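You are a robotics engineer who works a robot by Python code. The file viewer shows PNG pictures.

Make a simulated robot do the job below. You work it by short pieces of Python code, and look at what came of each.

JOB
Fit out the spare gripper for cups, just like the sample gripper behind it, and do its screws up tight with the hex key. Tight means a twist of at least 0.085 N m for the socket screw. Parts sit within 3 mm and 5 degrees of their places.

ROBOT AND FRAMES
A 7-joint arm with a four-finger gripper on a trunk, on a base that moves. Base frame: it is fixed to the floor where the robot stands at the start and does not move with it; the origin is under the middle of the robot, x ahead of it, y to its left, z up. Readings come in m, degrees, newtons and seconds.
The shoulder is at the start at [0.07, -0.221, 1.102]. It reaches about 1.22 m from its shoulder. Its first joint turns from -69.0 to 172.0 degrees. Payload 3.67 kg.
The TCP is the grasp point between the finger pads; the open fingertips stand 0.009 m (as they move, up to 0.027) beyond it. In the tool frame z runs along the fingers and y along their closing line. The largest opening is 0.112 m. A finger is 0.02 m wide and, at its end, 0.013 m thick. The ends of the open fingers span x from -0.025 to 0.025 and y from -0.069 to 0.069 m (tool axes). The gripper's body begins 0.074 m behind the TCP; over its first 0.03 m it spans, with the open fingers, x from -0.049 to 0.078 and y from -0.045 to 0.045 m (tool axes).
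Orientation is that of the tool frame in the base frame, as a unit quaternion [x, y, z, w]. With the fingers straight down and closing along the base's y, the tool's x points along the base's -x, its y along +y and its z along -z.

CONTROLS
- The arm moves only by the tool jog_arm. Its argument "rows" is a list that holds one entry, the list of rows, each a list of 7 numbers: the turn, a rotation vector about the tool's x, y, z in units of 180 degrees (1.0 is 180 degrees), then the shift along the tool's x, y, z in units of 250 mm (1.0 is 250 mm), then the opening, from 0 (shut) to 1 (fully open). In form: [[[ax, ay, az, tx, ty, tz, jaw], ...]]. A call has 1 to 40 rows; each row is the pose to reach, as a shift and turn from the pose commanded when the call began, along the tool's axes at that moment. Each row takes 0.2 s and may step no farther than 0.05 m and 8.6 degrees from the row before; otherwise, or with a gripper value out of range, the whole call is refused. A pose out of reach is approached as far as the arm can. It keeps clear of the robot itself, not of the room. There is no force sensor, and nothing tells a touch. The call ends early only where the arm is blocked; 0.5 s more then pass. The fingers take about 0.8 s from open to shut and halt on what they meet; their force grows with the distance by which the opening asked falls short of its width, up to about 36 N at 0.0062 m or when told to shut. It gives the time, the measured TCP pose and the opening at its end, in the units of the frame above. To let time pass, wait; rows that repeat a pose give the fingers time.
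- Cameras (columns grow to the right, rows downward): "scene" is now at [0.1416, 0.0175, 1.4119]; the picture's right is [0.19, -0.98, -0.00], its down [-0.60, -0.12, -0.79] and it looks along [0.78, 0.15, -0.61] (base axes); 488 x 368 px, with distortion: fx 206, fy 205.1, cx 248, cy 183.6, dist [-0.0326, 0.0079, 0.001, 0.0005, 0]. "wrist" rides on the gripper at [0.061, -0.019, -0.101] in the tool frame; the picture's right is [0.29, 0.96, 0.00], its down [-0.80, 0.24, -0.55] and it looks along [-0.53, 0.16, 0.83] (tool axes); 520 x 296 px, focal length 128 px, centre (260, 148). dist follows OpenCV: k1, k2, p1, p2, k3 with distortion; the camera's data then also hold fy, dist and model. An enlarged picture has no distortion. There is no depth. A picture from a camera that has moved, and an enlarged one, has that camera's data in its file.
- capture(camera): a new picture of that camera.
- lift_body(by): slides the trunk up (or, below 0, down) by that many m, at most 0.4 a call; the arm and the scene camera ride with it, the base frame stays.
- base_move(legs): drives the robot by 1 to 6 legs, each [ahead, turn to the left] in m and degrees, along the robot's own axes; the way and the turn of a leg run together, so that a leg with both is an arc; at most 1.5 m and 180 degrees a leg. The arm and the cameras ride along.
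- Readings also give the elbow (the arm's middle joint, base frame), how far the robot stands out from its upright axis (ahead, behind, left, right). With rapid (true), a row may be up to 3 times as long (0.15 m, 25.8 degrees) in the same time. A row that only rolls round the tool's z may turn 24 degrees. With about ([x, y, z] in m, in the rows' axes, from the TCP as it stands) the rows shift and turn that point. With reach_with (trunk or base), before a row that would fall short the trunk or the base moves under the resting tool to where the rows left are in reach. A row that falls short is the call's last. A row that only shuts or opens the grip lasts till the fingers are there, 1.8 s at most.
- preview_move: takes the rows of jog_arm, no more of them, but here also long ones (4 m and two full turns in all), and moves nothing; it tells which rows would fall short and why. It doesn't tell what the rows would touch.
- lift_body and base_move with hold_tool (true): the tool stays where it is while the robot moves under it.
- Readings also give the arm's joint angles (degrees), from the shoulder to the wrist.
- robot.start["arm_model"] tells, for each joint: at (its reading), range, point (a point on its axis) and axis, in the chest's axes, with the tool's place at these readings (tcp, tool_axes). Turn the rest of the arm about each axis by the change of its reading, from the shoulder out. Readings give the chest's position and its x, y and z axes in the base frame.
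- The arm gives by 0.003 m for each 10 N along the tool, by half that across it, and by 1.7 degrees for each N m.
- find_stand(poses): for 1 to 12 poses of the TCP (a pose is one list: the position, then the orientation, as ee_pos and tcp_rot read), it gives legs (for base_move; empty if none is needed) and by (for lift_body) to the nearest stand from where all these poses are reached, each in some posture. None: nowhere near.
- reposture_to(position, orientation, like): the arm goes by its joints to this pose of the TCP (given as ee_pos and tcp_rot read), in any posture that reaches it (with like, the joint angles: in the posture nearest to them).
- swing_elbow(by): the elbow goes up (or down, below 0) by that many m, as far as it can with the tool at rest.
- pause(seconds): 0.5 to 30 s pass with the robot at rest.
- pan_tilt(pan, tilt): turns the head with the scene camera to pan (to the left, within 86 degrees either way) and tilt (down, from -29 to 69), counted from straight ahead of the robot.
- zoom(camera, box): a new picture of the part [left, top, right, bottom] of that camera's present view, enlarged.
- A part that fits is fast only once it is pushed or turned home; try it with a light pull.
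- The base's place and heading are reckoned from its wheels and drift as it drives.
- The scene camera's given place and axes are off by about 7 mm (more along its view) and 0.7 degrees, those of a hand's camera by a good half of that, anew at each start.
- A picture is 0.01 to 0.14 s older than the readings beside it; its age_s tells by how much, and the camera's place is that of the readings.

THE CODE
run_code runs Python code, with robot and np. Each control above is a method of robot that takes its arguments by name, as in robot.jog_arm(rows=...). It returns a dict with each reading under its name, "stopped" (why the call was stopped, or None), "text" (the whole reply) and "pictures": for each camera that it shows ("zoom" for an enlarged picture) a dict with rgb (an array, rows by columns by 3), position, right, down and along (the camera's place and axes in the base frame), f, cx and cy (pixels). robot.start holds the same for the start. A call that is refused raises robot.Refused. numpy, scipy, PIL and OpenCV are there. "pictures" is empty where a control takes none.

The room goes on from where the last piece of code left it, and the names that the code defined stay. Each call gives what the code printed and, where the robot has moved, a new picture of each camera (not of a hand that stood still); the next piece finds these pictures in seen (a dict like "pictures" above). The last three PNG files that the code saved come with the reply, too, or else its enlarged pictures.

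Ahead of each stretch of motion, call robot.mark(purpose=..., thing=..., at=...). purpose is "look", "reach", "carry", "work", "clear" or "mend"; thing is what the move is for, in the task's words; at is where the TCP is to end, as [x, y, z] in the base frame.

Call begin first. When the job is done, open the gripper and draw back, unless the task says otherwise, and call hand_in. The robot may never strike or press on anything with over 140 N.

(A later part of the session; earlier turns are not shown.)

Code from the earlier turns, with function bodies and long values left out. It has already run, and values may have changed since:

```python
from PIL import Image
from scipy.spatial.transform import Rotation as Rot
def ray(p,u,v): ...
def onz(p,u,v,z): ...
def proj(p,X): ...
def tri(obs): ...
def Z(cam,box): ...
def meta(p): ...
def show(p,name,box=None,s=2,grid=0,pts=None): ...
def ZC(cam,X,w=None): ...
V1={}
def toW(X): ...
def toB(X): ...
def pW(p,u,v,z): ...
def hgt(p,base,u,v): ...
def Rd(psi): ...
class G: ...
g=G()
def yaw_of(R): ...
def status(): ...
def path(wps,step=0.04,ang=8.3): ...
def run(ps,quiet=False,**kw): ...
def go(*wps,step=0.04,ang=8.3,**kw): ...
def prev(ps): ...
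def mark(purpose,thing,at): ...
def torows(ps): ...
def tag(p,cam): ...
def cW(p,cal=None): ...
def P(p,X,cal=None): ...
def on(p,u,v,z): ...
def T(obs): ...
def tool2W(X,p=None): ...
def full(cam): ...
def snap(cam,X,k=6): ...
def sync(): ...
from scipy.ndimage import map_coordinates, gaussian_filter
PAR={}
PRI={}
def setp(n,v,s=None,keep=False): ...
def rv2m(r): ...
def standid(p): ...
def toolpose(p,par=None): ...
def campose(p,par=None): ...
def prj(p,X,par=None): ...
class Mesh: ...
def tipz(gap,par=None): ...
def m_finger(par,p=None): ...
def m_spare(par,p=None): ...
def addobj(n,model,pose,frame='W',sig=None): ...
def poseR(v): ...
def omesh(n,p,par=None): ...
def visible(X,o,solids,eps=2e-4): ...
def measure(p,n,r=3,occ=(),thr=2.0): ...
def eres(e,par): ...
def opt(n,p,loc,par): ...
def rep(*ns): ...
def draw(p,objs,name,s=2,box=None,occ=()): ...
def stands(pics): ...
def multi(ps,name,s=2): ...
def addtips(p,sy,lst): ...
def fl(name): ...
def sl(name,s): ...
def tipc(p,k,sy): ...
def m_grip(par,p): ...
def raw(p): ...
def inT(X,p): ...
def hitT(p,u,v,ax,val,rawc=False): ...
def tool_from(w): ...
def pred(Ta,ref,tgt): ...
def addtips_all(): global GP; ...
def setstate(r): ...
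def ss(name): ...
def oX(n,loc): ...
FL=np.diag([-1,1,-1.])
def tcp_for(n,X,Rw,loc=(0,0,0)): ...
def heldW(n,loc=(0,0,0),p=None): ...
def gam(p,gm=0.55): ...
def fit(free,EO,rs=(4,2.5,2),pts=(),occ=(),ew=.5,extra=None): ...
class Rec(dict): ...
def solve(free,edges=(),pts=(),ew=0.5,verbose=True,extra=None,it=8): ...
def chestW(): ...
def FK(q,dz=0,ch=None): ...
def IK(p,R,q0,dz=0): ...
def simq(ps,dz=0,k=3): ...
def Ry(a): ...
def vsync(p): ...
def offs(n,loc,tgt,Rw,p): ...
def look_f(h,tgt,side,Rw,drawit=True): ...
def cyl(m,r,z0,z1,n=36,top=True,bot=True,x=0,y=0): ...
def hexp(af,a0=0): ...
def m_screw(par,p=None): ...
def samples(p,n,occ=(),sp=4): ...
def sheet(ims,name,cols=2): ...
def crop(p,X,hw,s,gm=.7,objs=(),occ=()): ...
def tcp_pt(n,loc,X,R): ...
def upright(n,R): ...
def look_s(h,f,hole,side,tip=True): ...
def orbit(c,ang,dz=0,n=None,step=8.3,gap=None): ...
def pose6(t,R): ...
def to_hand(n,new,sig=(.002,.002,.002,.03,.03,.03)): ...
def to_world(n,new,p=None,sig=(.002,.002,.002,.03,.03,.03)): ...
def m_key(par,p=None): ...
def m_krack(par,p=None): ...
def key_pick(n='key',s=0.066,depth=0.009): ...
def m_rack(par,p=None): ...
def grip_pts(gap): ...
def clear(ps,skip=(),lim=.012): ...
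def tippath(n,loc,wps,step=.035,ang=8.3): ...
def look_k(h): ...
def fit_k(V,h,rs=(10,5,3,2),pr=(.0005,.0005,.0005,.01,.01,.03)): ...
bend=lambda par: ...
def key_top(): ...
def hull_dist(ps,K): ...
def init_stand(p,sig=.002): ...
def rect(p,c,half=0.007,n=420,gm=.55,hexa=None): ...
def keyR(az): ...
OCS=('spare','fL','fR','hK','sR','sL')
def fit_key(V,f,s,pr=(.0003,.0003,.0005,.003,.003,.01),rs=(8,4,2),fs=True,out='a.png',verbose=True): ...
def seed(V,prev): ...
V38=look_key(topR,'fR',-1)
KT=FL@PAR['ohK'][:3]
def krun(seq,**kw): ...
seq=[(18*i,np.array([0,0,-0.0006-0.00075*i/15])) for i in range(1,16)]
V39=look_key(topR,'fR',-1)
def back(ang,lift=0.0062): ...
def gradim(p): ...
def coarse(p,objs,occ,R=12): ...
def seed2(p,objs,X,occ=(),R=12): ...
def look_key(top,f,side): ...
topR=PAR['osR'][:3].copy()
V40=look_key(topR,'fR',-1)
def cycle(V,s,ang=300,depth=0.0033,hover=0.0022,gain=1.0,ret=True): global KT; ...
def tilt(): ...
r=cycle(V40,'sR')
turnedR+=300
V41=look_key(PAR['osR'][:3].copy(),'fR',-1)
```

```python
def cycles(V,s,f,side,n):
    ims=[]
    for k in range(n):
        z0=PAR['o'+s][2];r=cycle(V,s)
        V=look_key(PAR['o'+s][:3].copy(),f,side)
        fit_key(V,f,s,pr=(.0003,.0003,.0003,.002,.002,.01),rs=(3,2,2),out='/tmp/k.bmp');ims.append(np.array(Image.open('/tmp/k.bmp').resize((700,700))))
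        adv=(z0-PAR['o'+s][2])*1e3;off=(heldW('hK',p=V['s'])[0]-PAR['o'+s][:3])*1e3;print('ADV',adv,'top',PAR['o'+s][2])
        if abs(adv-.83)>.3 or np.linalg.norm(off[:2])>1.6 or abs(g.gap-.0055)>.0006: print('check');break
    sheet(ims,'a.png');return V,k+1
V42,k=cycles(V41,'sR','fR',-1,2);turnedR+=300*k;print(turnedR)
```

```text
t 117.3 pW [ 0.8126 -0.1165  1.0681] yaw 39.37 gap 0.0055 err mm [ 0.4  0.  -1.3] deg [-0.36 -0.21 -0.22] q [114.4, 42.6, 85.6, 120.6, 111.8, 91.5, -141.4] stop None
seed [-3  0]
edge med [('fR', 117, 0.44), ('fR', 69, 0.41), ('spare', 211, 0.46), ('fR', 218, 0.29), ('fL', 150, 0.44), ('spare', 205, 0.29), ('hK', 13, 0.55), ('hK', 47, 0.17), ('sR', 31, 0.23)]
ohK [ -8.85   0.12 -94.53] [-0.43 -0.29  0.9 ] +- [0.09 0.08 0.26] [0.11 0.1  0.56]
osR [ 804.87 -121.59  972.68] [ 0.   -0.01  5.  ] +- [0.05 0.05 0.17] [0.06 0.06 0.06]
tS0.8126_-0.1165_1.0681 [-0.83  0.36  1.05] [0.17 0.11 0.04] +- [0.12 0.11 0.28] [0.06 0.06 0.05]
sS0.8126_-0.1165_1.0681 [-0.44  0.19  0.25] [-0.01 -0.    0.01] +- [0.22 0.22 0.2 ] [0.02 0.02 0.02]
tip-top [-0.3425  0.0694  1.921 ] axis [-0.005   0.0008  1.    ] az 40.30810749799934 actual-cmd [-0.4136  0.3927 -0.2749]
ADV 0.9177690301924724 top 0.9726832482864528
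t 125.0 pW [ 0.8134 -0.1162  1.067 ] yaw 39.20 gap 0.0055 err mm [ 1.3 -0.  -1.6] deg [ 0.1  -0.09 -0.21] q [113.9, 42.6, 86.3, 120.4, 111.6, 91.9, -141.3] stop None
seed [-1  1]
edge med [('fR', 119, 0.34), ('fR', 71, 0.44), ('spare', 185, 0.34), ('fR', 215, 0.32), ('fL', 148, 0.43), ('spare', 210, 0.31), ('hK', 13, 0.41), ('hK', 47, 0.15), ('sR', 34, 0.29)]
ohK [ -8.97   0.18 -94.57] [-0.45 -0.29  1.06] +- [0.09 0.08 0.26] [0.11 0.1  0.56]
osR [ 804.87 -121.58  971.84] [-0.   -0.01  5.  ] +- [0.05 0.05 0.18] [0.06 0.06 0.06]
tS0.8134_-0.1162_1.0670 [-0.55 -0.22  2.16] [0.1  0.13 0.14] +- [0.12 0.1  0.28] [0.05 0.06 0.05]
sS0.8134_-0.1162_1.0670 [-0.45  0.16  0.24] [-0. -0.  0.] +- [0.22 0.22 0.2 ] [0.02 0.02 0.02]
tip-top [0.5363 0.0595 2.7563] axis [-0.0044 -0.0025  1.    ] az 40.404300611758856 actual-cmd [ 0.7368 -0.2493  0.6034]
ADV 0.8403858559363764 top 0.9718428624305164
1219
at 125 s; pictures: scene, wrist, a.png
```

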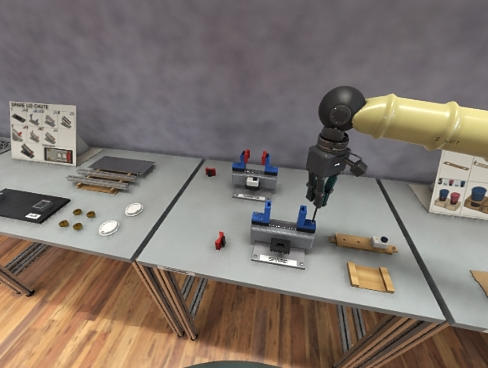

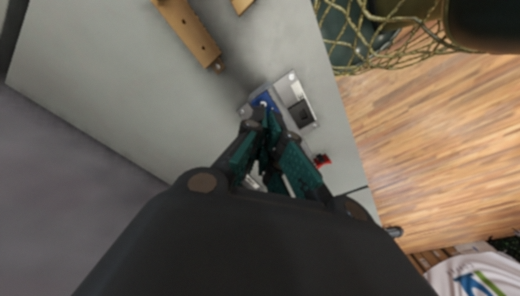

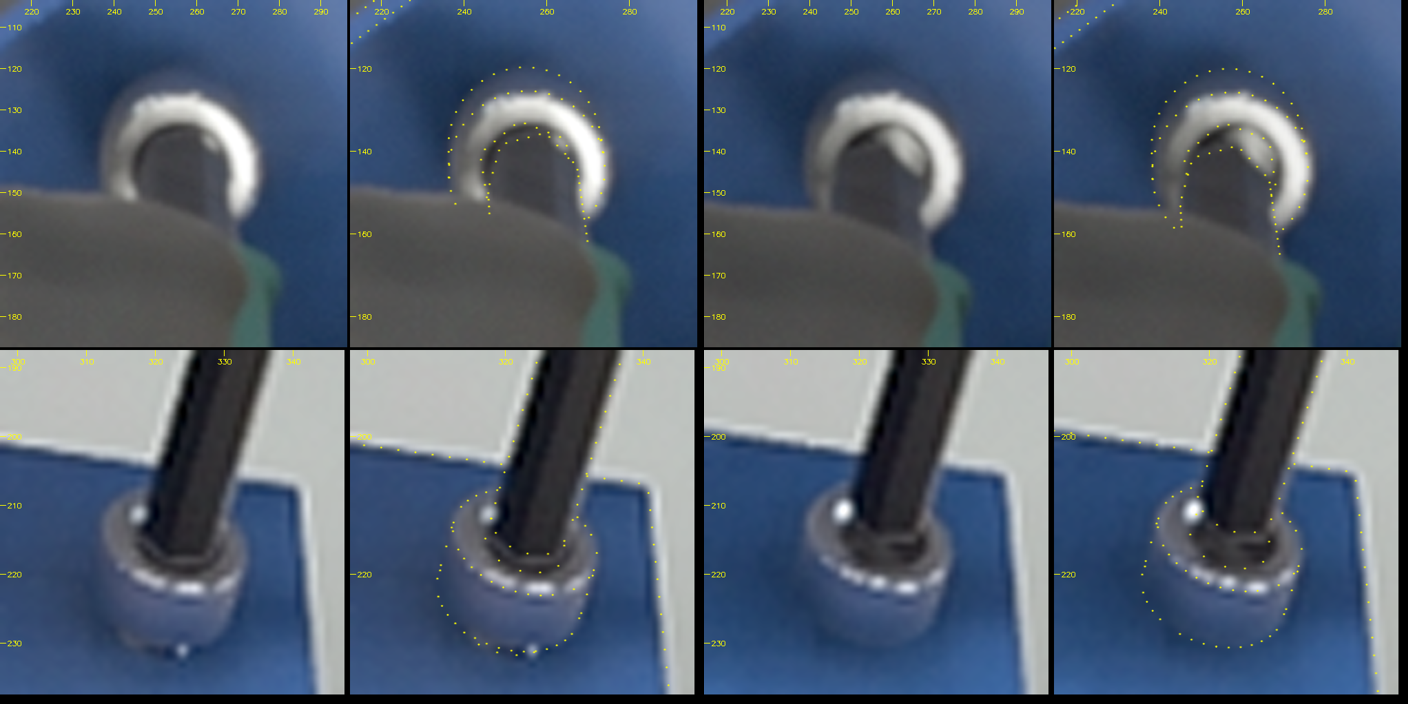

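```python
S1=snap('scene',oX('sample',[0,0,0.02]),6);stands([S1])
for nm,sd in (('smL',1),('smR',-1)):
    addobj(nm,m_finger,[*oX('sample',[0,sd*0.041,0.0003]),0,0,PAR['osample'][5]+sd*np.pi/2],sig=[.002,.002,.0003,1e-4,1e-4,.01])
    fit(['o'+nm],[(S1,nm),(V1['back'],nm)],rs=(2,1.5),occ=('sample',))
    addobj('s'+nm,m_screw,[*oX(nm,[0.041,0,0.0074+0.006]),0,0,0],sig=[.00003,.00003,.002,1e-4,1e-4,1e-3])
    fit(['os'+nm],[(S1,'s'+nm),(V1['back'],'s'+nm)],rs=(2,1.5,1.5),occ=(nm,));print(nm,PAR['os'+nm][2]-PAR['o'+nm][2])
print('ours',PAR['osR'][2]-PAR['ofR'][2])
sheet([crop(S1,PAR['ossmL'][:3],25,10),crop(S1,PAR['ossmL'][:3],25,10,objs=['smL','ssmL']),crop(S1,PAR['ossmR'][:3],25,10),crop(S1,PAR['ossmR'][:3],25,10,objs=['smR','ssmR'])],'a.png')
```

```text
edge med [('smL', 119, 0.29), ('smL', 133, 0.43)]
edge med [('ssmL', 26, 0.23), ('ssmL', 24, 0.23)]
edge med [('ssmL', 26, 0.24), ('ssmL', 24, 0.22)]
smL 0.01317659839100882
edge med [('smR', 149, 0.29), ('smR', 153, 0.39)]
edge med [('ssmR', 24, 0.33), ('ssmR', 23, 0.43)]
edge med [('ssmR', 24, 0.33), ('ssmR', 23, 0.42)]
smR 0.013288122842954775
ours 0.014594627292653262
at 125 s; pictures: a.png
```

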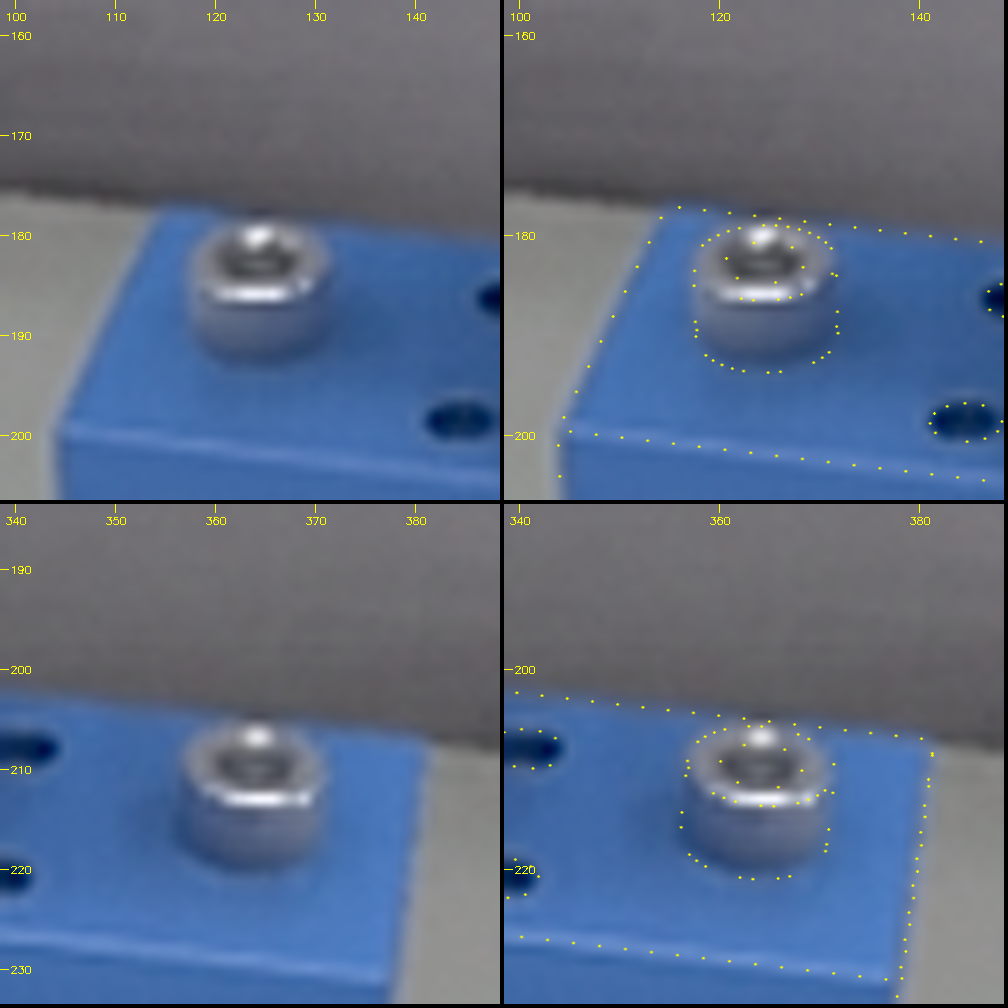

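```python
V43,k=cycles(V42,'sR','fR',-1,1);turnedR+=300*k;print(turnedR,PAR['osR'][2]-PAR['ofR'][2])
```

```text
t 132.7 pW [ 0.8117 -0.1174  1.0649] yaw 39.31 gap 0.0055 err mm [-0.6 -0.9 -2.9] deg [-0.39 -0.06 -0.04] q [113.3, 42.7, 86.7, 120.6, 111.4, 92.3, -141.1] stop None
seed [-1 -1]
edge med [('fR', 106, 0.35), ('fR', 65, 0.44), ('spare', 203, 0.41), ('fR', 215, 0.32), ('fL', 145, 0.43), ('spare', 214, 0.31), ('hK', 14, 0.57), ('hK', 46, 0.15), ('sR', 31, 0.16)]
ohK [ -9.04   0.12 -94.69] [-0.45 -0.26  1.2 ] +- [0.09 0.08 0.25] [0.11 0.1  0.56]
osR [ 804.87 -121.57  970.98] [-0.   -0.01  5.  ] +- [0.05 0.05 0.17] [0.06 0.06 0.06]
tS0.8117_-0.1174_1.0649 [-0.07  0.36  2.1 ] [0.13 0.16 0.08] +- [0.13 0.1  0.3 ] [0.06 0.06 0.05]
sS0.8117_-0.1174_1.0649 [-0.41  0.2   0.25] [-0.   -0.    0.01] +- [0.22 0.22 0.2 ] [0.02 0.02 0.02]
tip-top [-0.8434 -1.0111  1.3727] axis [-0.0024  0.0022  1.    ] az 40.590780530692555 actual-cmd [-0.6705 -0.4904 -0.7751]
ADV 0.8654004115806746 top 0.9709774620189358
1519 0.013729226881072587
at 133 s; pictures: scene, wrist, a.png
```

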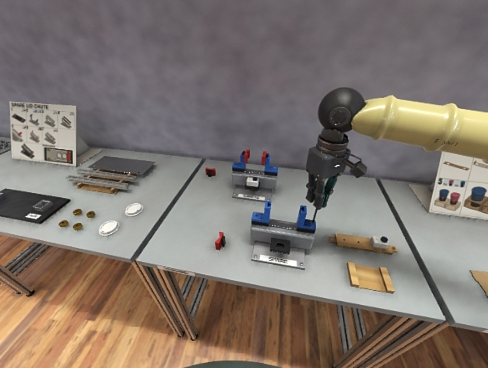

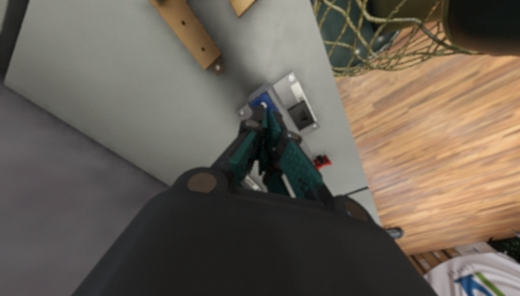

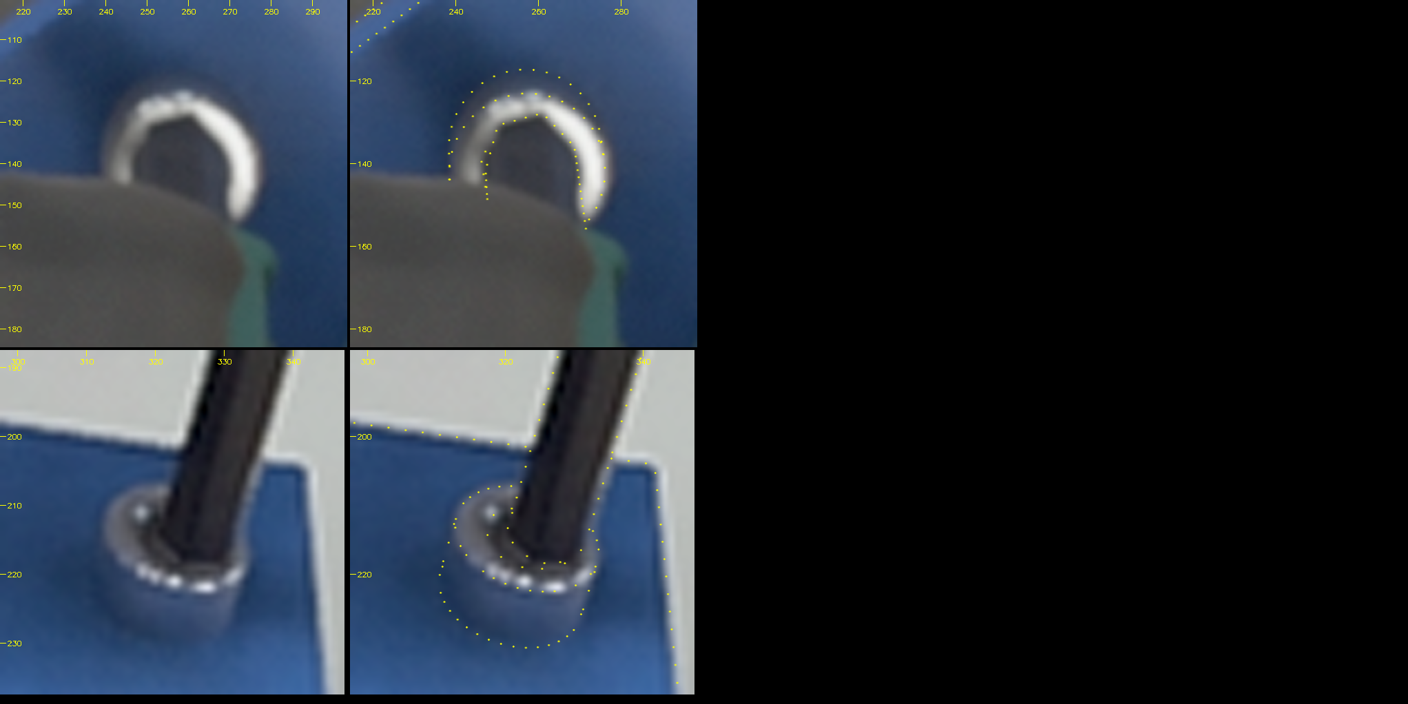

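```python
def enter(V,s,gain=.75,depth=0.0033,ang=0):
    global KT
    vsync(V['s']);top=PAR['o'+s][:3];KT=FL@PAR['ohK'][:3];X=g.cp+g.cR.apply(KT);d=(top-X)*[gain,gain,1];z=lambda h:d+[0,0,h]
    n=int(np.ceil(ang/8.3))
    return krun([(0,z(0.001)),(0,z(-0.0012)),(0,z(-depth))]+[(ang*i/n,z(-depth-ang/360e3*i/n)) for i in range(1,n+1)])
def lag(): return (g.R*g.cR.inv()).as_rotvec(degrees=True)[2]
r=enter(V43,'sR',ang=64);tot=64;L0=lag();print(tot,L0,g.gap)
def feel(tot,maxtot,step=12,thr=0.9):
    log=[]
    while tot<maxtot:
        seq=[(step/2,np.array([0,0,-step/720e3])),(step,np.array([0,0,-step/360e3]))]
        rows=[[0.,0.,a/180.,*[float(x) for x in g.cR.inv().apply(d)/0.25],float(g.cj)] for a,d in seq]
        r=robot.jog_arm(rows=[rows],about=[float(x) for x in KT])
        a,d=seq[-1];X=g.cp+g.cR.apply(KT)+d;g.cR=g.cR*Rot.from_euler('z',a,degrees=True);g.cp=X-g.cR.apply(KT);setstate(r);tot+=step
        print(tot,'lag %.2f'%lag(),'gap',g.gap,np.round((g.p-g.cp)*1e3,1),r['stopped'],r['joint angles'][6])
        if lag()>thr or g.gap>0.0061 or r['stopped']: break
    return tot
tot=feel(tot,240)
V44={'w':snap('wrist',PAR['osR'][:3],6),'s':snap('scene',PAR['osR'][:3]+[0,0.02,0.04],6),'wk':snap('wrist',tool2W([0,0,0.01]),5)}
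show(V44['w'],'a.png');show(V44['s'],'b.png');show(gam(V44['wk']),'c.png')
```

```text
t 135.2 pW [ 0.8137 -0.1251  1.0607] yaw -24.84 gap 0.0055 err mm [ 0.3  0.7 -1.5] deg [-0.18 -0.4  -0.23] q [118.7, 43.1, 80.0, 120.9, 112.8, 88.3, -79.2] stop None
64 -0.22807830300599302 0.0055
76 lag 0.07 gap 0.0055 [ 0.3  0.9 -0.8] None -67.9
88 lag 0.06 gap 0.0055 [0.4 0.2 0.1] None -56.2
100 lag 0.24 gap 0.0055 [0.7 0.4 0.3] None -44.5
112 lag -0.06 gap 0.0055 [ 0.5  1.6 -0.7] None -32.9
124 lag 0.25 gap 0.0055 [ 2.1  0.6 -0.8] None -21.5
136 lag -0.16 gap 0.0055 [ 2.  -0.1 -0.3] None -9.8
148 lag 0.07 gap 0.0055 [2.  0.5 0.4] None 2.1
160 lag 0.16 gap 0.0055 [ 1.8  0.1 -0.2] None 13.5
172 lag -0.10 gap 0.0055 [1.8 0.4 0.4] None 25.5
184 lag 0.42 gap 0.0055 [ 1.3  1.1 -0. ] None 36.8
196 lag 0.05 gap 0.0055 [ 1.2 -0.3 -0.4] None 48.3
208 lag 0.15 gap 0.0055 [ 0.  -0.1 -0.9] None 60.0
220 lag 0.23 gap 0.0055 [ 1.   0.4 -0.3] None 71.1
232 lag -0.01 gap 0.0055 [0.7 0.5 0.2] None 82.6
244 lag -0.14 gap 0.0055 [ 0.1  0.6 -0.6] None 93.9
at 147 s; pictures: scene, wrist, a.png, b.png, c.png
```

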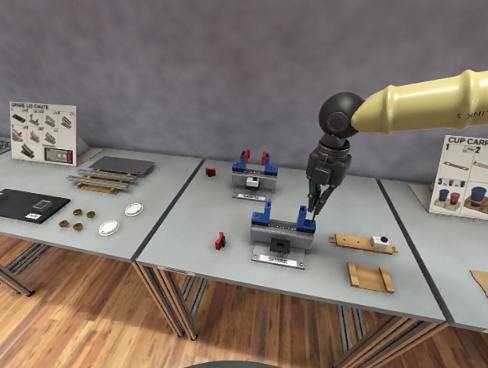

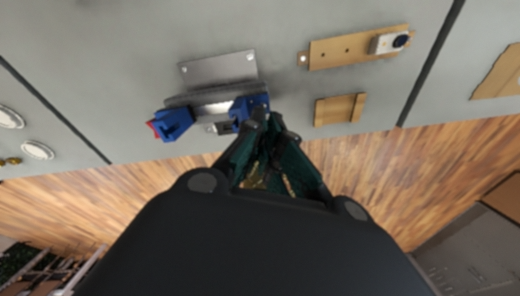

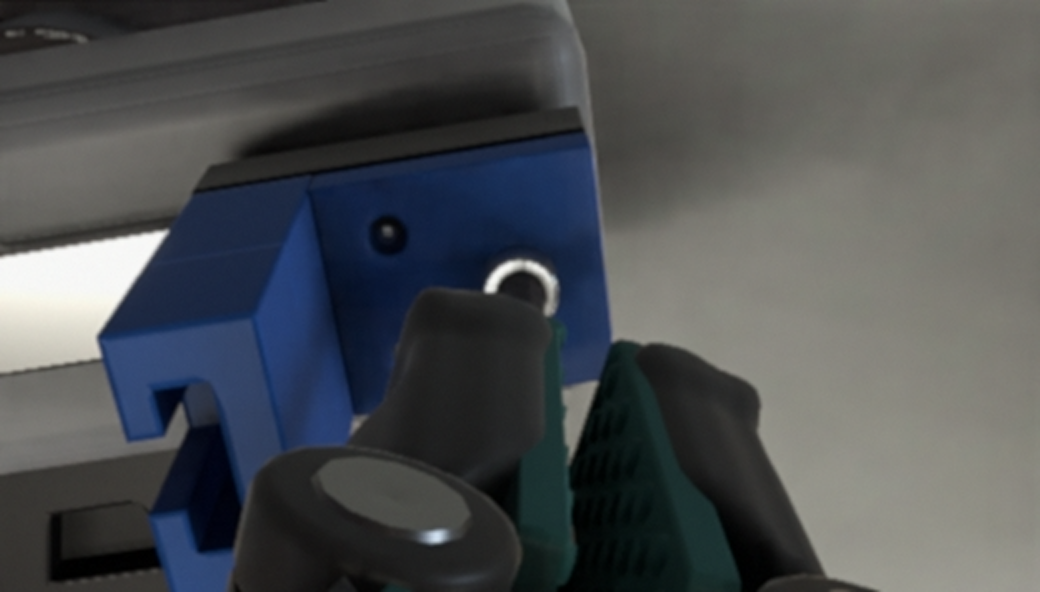

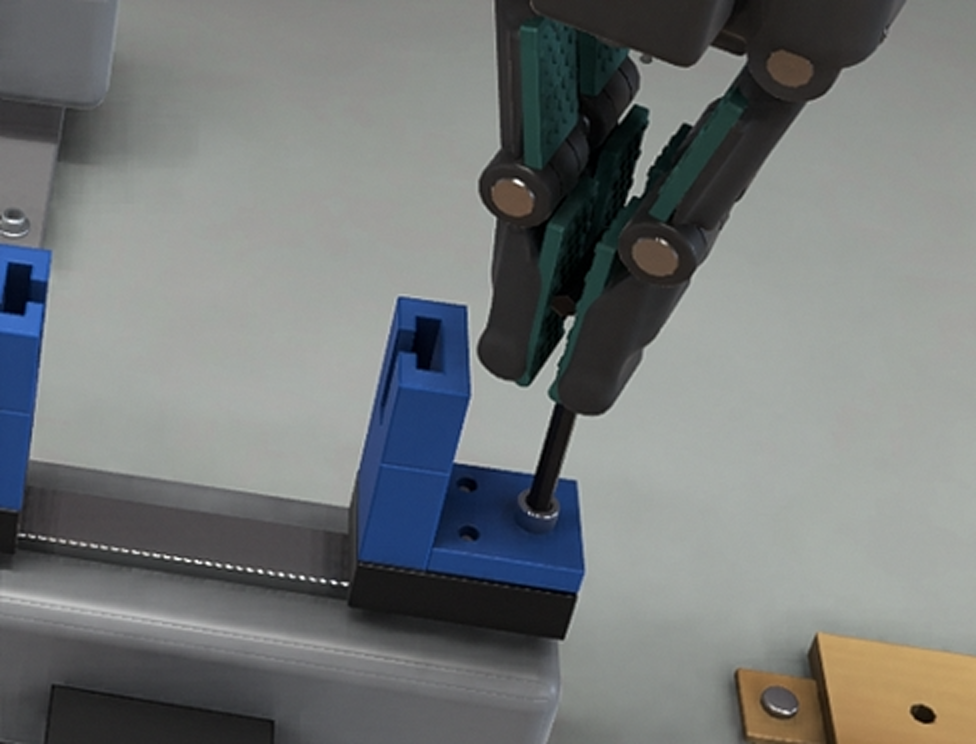

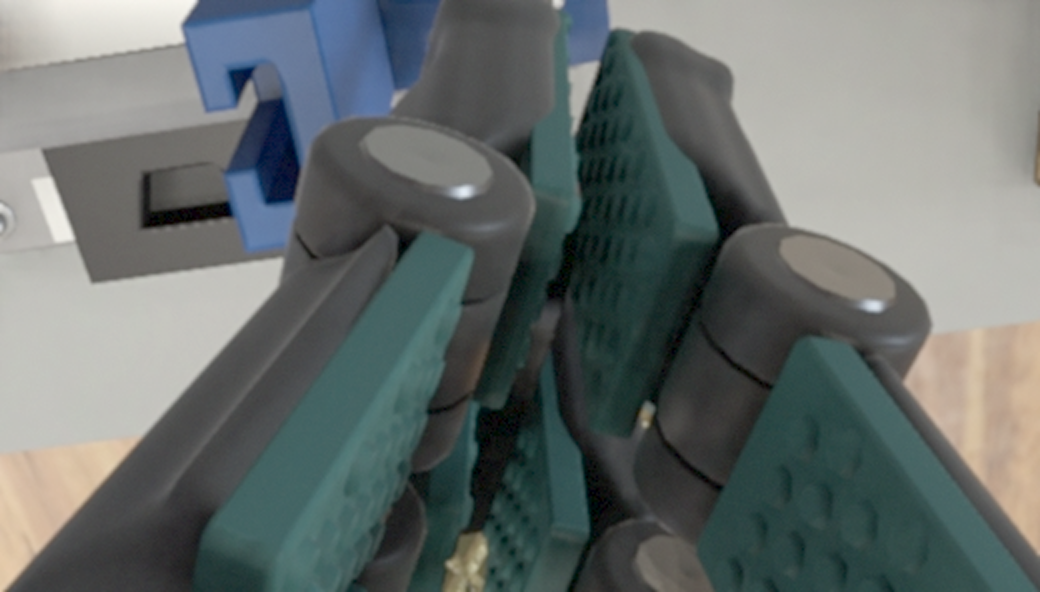

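```python
def screw_z(s,f,side,n=4,key=True):
    out=[];ims=[]
    for k in range(n):
        p=snap('scene',PAR['o'+s][:3]+[0.0003*k,-side*0.04+0.0002*k,0.012],6);stands([p]);sn='s'+standid(p)
        for r_ in (2,1.5): solve([sn],[measure(p,q,r_,OCS) for q in ('fR','fL','spare')],verbose=False)
        PRI['o'+s]=(PAR['o'+s].copy(),np.array([1e-5,1e-5,.002,1e-4,1e-4,1e-4]))
        for r_ in (2,1.5,1.5): solve(['o'+s],[measure(p,s,r_,OCS if key else ('spare','fL','fR'))],verbose=False)
        out.append((PAR['o'+s][2]-PAR['o'+f][2])*1e3)
    print(np.round(out,2),np.mean(out));PAR['o'+s][2]=PAR['o'+f][2]+np.mean(out)*1e-3;return p
p=screw_z('sR','fR',-1)
sheet([crop(p,PAR['osR'][:3],25,10),crop(p,PAR['osR'][:3],25,10,objs=['sR','fR']),crop(V43['s'],PAR['osR'][:3],25,10),crop(V43['s'],PAR['osR'][:3],25,10,objs=['sR','fR'])],'a.png')
```

```text
[13.17 13.17 13.18 13.21] 13.181628586251131
at 147 s; pictures: a.png
```

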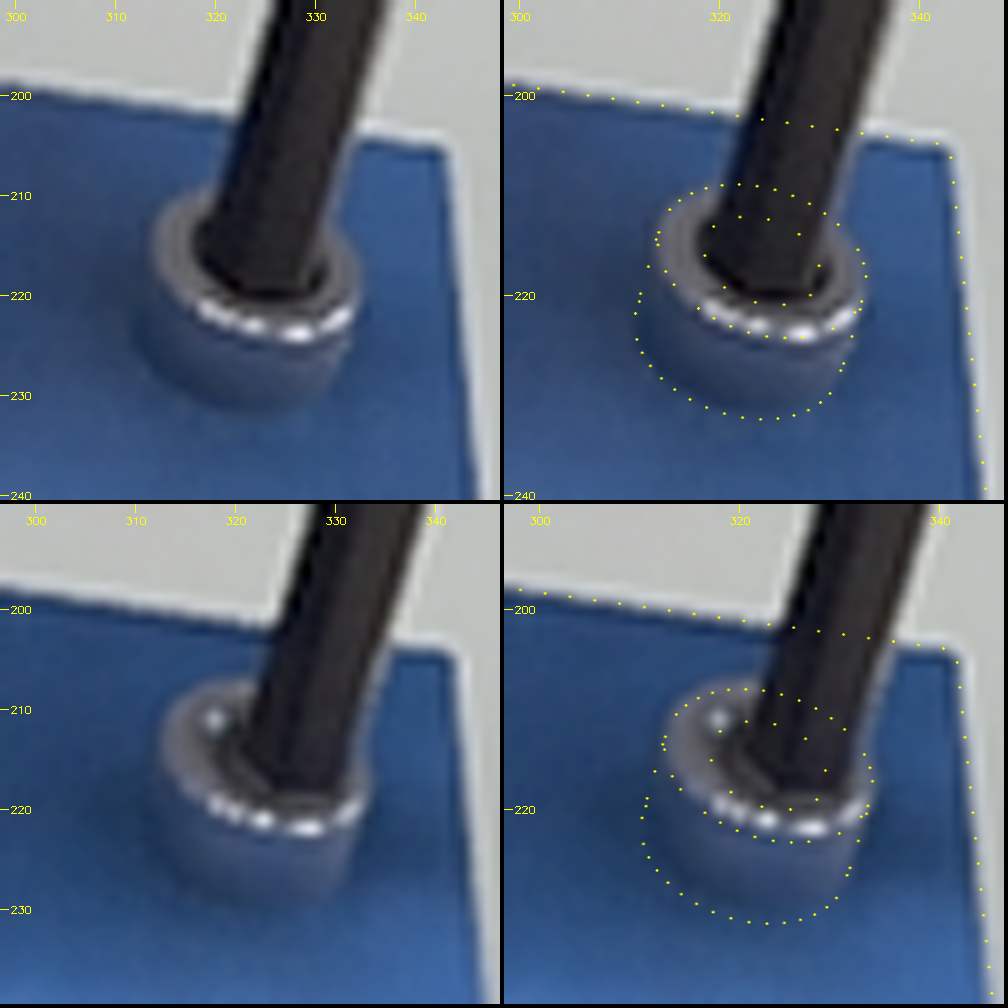

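```python
import inspect
mark('work','right socket screw',g.cp)
tot=feel(tot,304)
print(tot)
```

```text
256 lag -0.06 gap 0.0055 [ 1.5  0.  -0.9] None 104.6
268 lag -0.14 gap 0.0055 [ 1.3  0.6 -0.3] None 115.3
280 lag 0.09 gap 0.0055 [ 0.2  0.1 -0.1] None 125.7
292 lag 0.12 gap 0.0055 [-0.2 -1.   0.2] None 136.1
304 lag 0.03 gap 0.0055 [ 0.4  0.8 -0.3] None 146.4
304
at 152 s; pictures: scene, wrist
```

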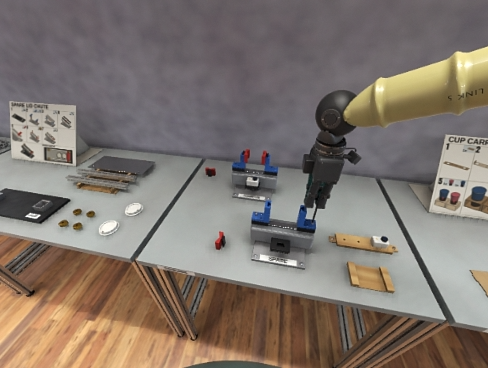

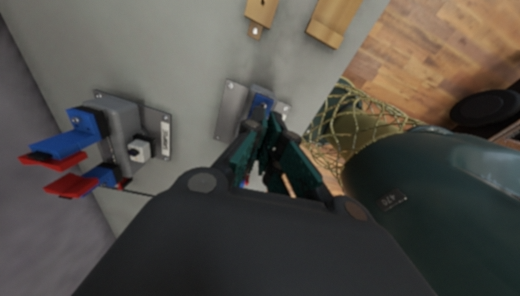

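```python
p=screw_z('sR','fR',-1,n=6)
top=PAR['osR'][:3]
a=crop(p,top+[0,0,-.002],25,14);b=crop(p,top+[0,0,-.002],25,14,objs=['hK','sR','fR'])
pw=snap('wrist',top+[0,0,0.002],6)
c=crop(pw,top+[0,0,.001],58,6);d=crop(pw,top+[0,0,.001],58,6,objs=['hK','sR','fR'])
sheet([a,b,c,d],'a.png');print(g.r['joint angles'], yaw_of(g.cR))
```

```text
[12.99 13.02 12.98 12.99 12.99 12.93] 12.98304158705497
[148.2, 29.3, 45.2, 121.6, 131.5, 63.4, 146.4] 95.38653466620401
at 152 s; pictures: a.png
```

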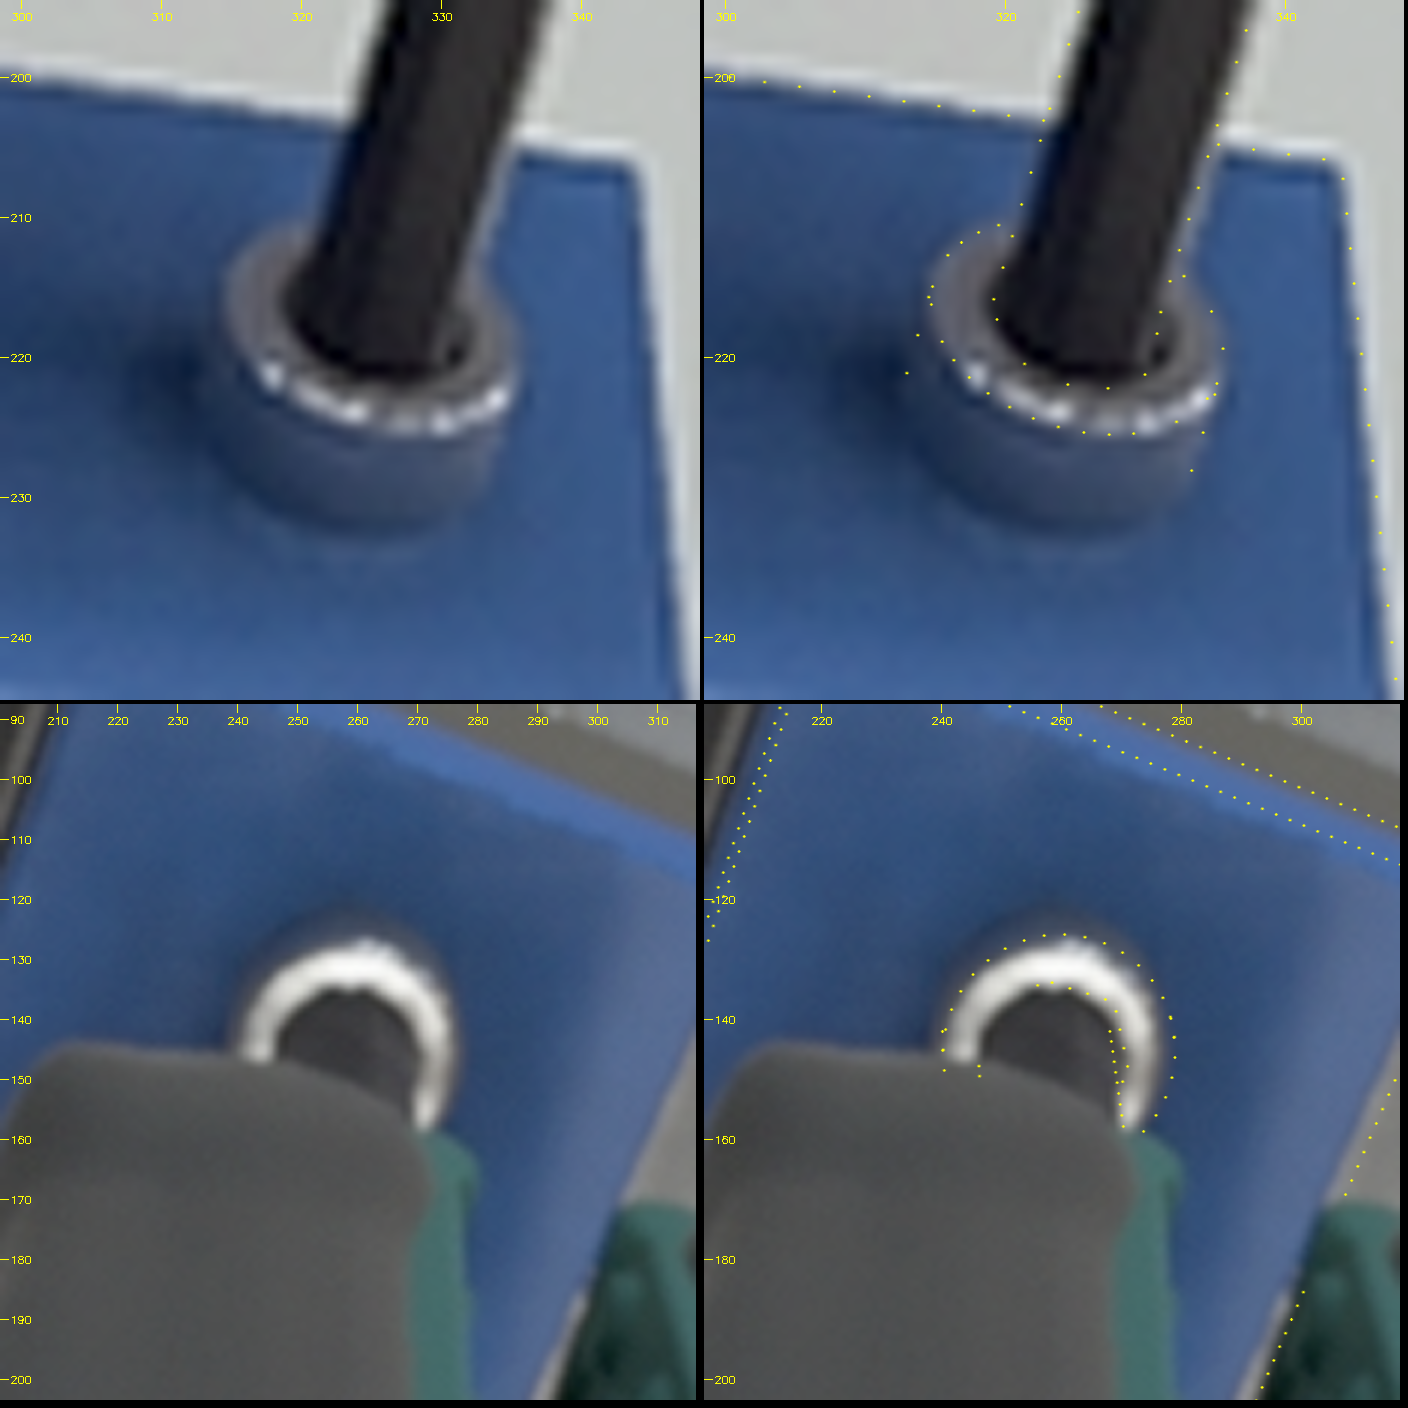

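```python
tot=feel(tot,328)
p=screw_z('sR','fR',-1,n=6)
```

```text
316 lag 0.15 gap 0.0055 [ 0.  -0.  -0.5] None 156.4
328 lag 0.35 gap 0.0055 [-1.   0.7 -0.7] None 166.0
[13.   13.04 13.06 13.04 12.99 12.93] 13.011963210510366
at 153 s; pictures: scene, wrist, 578_zoom.png, 580_zoom.png, 582_zoom.png
```

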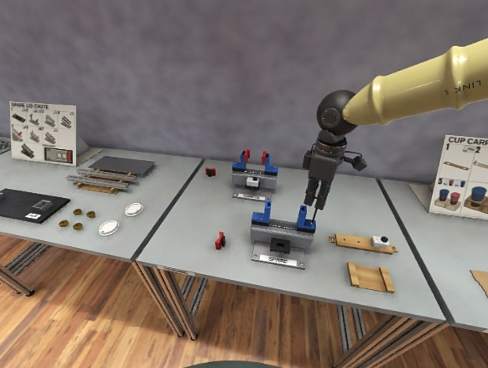

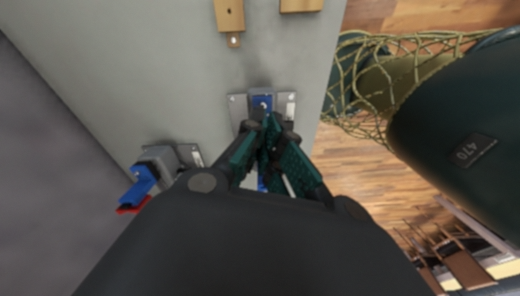

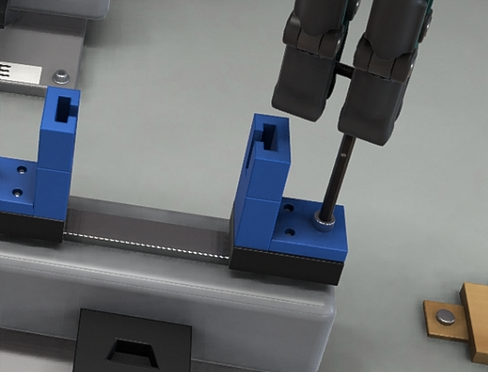

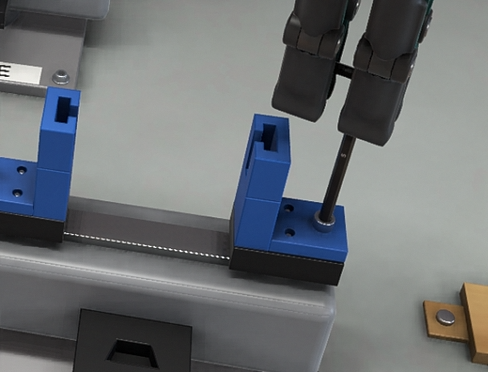

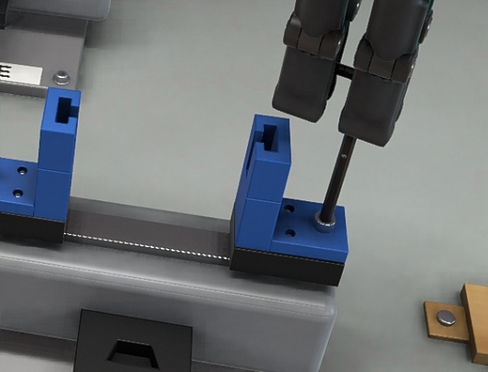

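```python
mark('work','right socket screw',g.cp+[0,0,0.006])
r=krun(back(124.5),rapid=True)
V=look_key(PAR['osR'][:3].copy(),'fR',-1)
fit_key(V,'fR','sR',pr=(.0003,.0003,.0003,.002,.002,.02),rs=(3,2,2))
print(g.r['joint angles'],lag())
```

```text
t 155.4 pW [ 0.7967 -0.1229  1.0678] yaw -164.33 gap 0.0055 err mm [0.1 1.4 0. ] deg [ 0.05 -0.23 -0.21] q [134.4, 39.9, 63.1, 122.7, 120.5, 77.0, 55.8] stop None
seed [-2 -1]
edge med [('fR', 267, 0.45), ('fR', 158, 0.41), ('fL', 97, 0.52), ('spare', 264, 0.23), ('fR', 214, 0.34), ('fL', 155, 0.38), ('spare', 220, 0.32), ('hK', 10, 0.35), ('hK', 43, 0.17), ('sR', 24, 0.23)]
ohK [ -9.16  -0.14 -94.62] [-0.4  -0.27  0.01] +- [0.1  0.06 0.21] [0.1  0.1  0.55]
osR [ 804.87 -121.58  970.17] [-0.   -0.01  5.  ] +- [0.05 0.05 0.2 ] [0.06 0.06 0.06]
tS0.7967_-0.1229_1.0678 [ 0.04 -0.3   1.04] [-0.16 -0.07 -0.01] +- [0.05 0.03 0.07] [0.02 0.02 0.02]
sS0.7967_-0.1229_1.0678 [-0.33  0.14  0.12] [-0. -0. -0.] +- [0.22 0.22 0.2 ] [0.02 0.02 0.02]
tip-top [0.5236 0.9277 4.0071] axis [ 0.0075 -0.0043  1.    ] az -164.3223248529789 actual-cmd [0.1865 1.0937 1.0909]
[134.4, 39.9, 63.1, 122.7, 120.5, 77.0, 55.8] -0.21468761047811505
at 155 s; pictures: scene, wrist, a.png
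```

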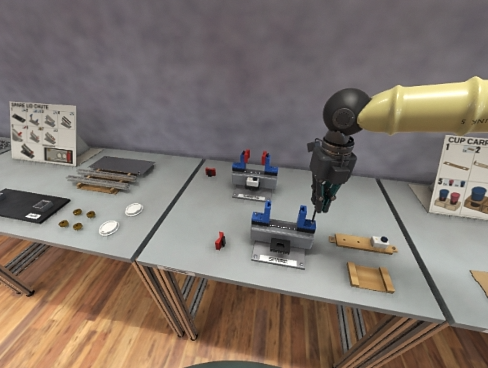

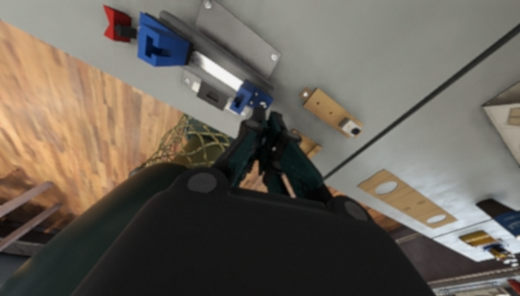

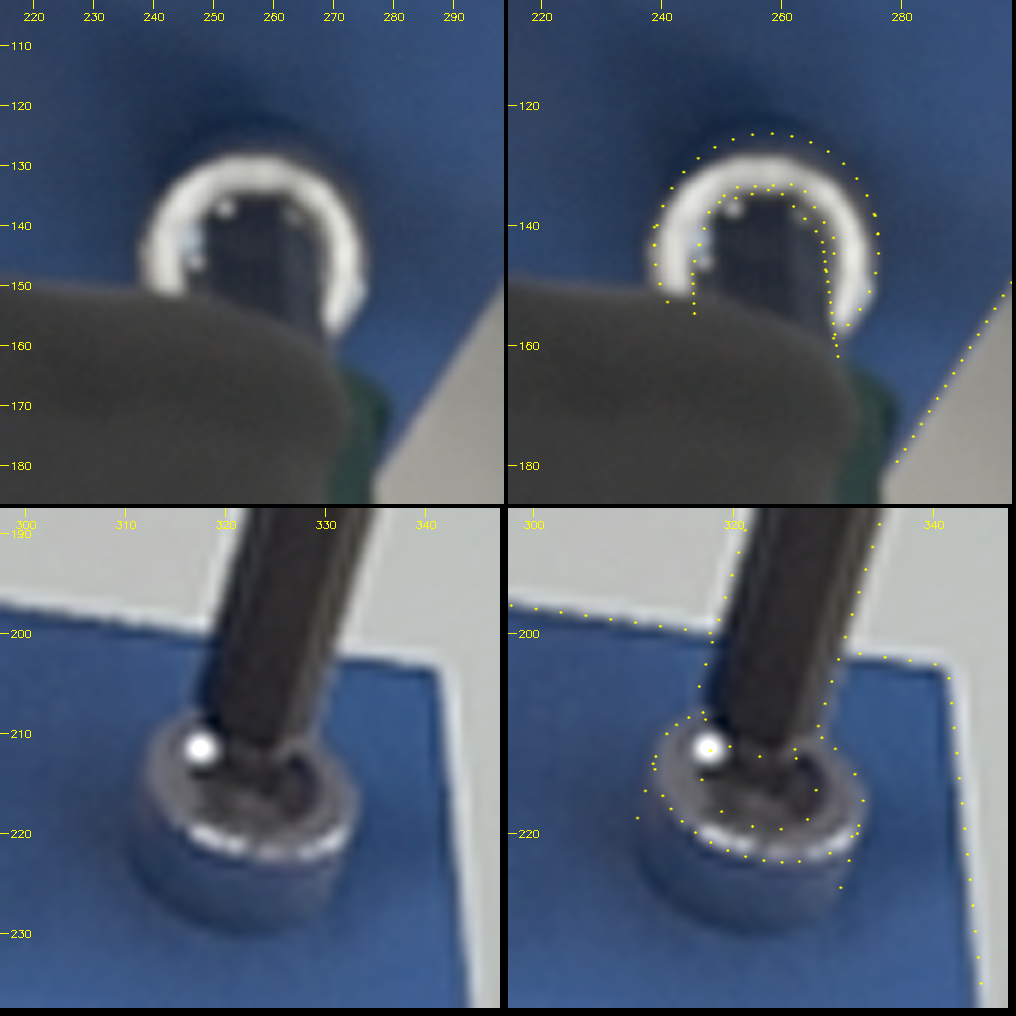

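```python
mark('work','right socket screw',g.cp-[0,0,0.007])
r=enter(V,'sR',ang=0)
print('lag',lag())
tot=feel(0,36,step=6,thr=0.9)
p=screw_z('sR','fR',-1,n=3)
top=PAR['osR'][:3]
sheet([crop(p,top+[0,0,-.002],25,12),crop(p,top+[0,0,-.002],25,12,objs=['hK','sR','fR'])],'a.png')
```

```text
t 156.3 pW [ 0.797  -0.1248  1.0616] yaw -164.17 gap 0.0055 err mm [ 0.7 -1.   0.1] deg [ 0.26 -0.06  0.17] q [134.1, 40.1, 62.8, 123.2, 119.9, 76.3, 56.0] stop None
lag 0.16743481370146862
6 lag 0.43 gap 0.0055 [-0.7 -1.2 -1.6] None 61.6
12 lag 0.37 gap 0.0055 [-1.2 -1.3 -1. ] None 67.2
18 lag 0.57 gap 0.0055 [ 0.1 -0.6 -0.8] None 72.7
24 lag 0.45 gap 0.0055 [-0.1 -1.4  0.1] None 78.3
30 lag 0.22 gap 0.0055 [ 0.9 -0.1 -0.4] None 84.0
36 lag 0.39 gap 0.0055 [-0.1 -0.9 -0.4] None 89.4
[12.88 12.93 12.89] 12.902511077018934
at 161 s; pictures: scene, wrist, a.png
```

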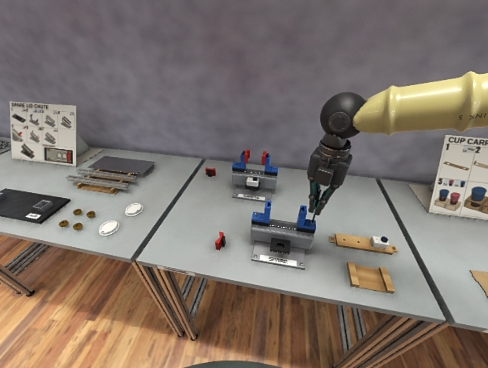

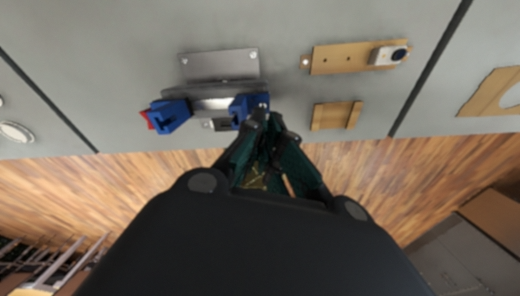

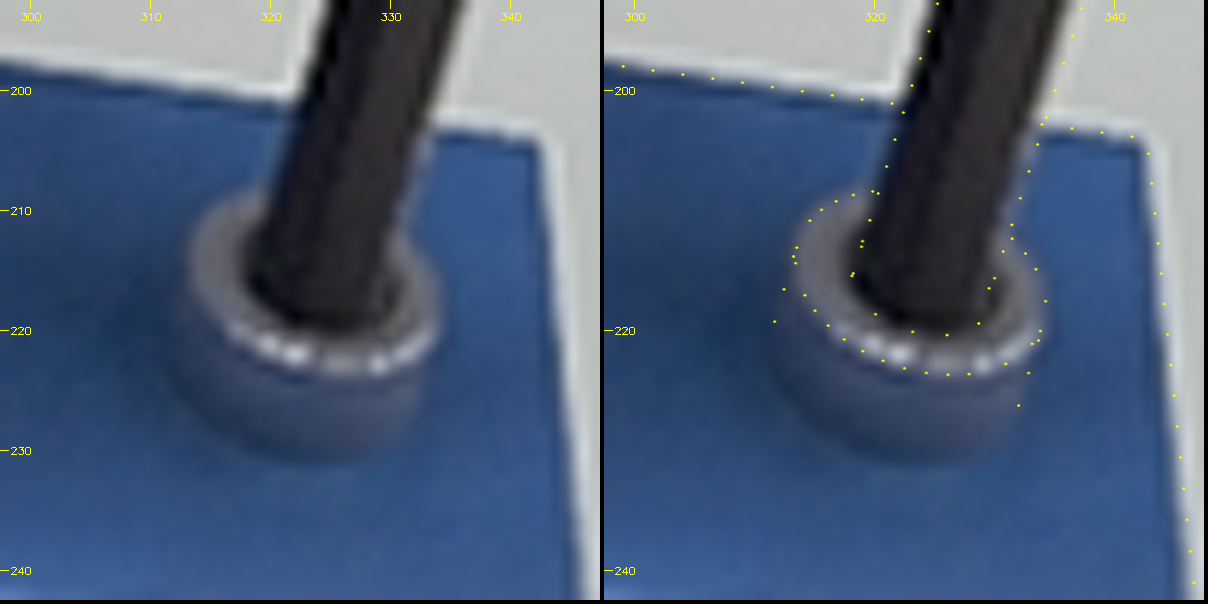

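```python
tot=feel(tot,108,step=12,thr=0.9)
p=screw_z('sR','fR',-1,n=3)
top=PAR['osR'][:3]
sheet([crop(p,top+[0,0,-.002],25,12),crop(p,top+[0,0,-.002],25,12,objs=['hK','sR','fR'])],'a.png')
```

```text
48 lag 0.27 gap 0.0055 [ 0.1 -1.8 -0.1] None 100.9
60 lag 0.24 gap 0.0055 [-0.4 -0.4 -0.2] None 111.7
72 lag 0.24 gap 0.0055 [-0.9 -1.1  1. ] None 122.3
84 lag 0.49 gap 0.0055 [ 0.2 -1.8  0.3] None 133.0
96 lag 0.22 gap 0.0055 [ 0.  -1.5  0.3] None 143.4
108 lag 0.31 gap 0.0055 [ 0.1 -0.4 -0.1] None 153.3
[12.81 12.82 12.83] 12.820425710508493
at 166 s; pictures: scene, wrist, a.png
```

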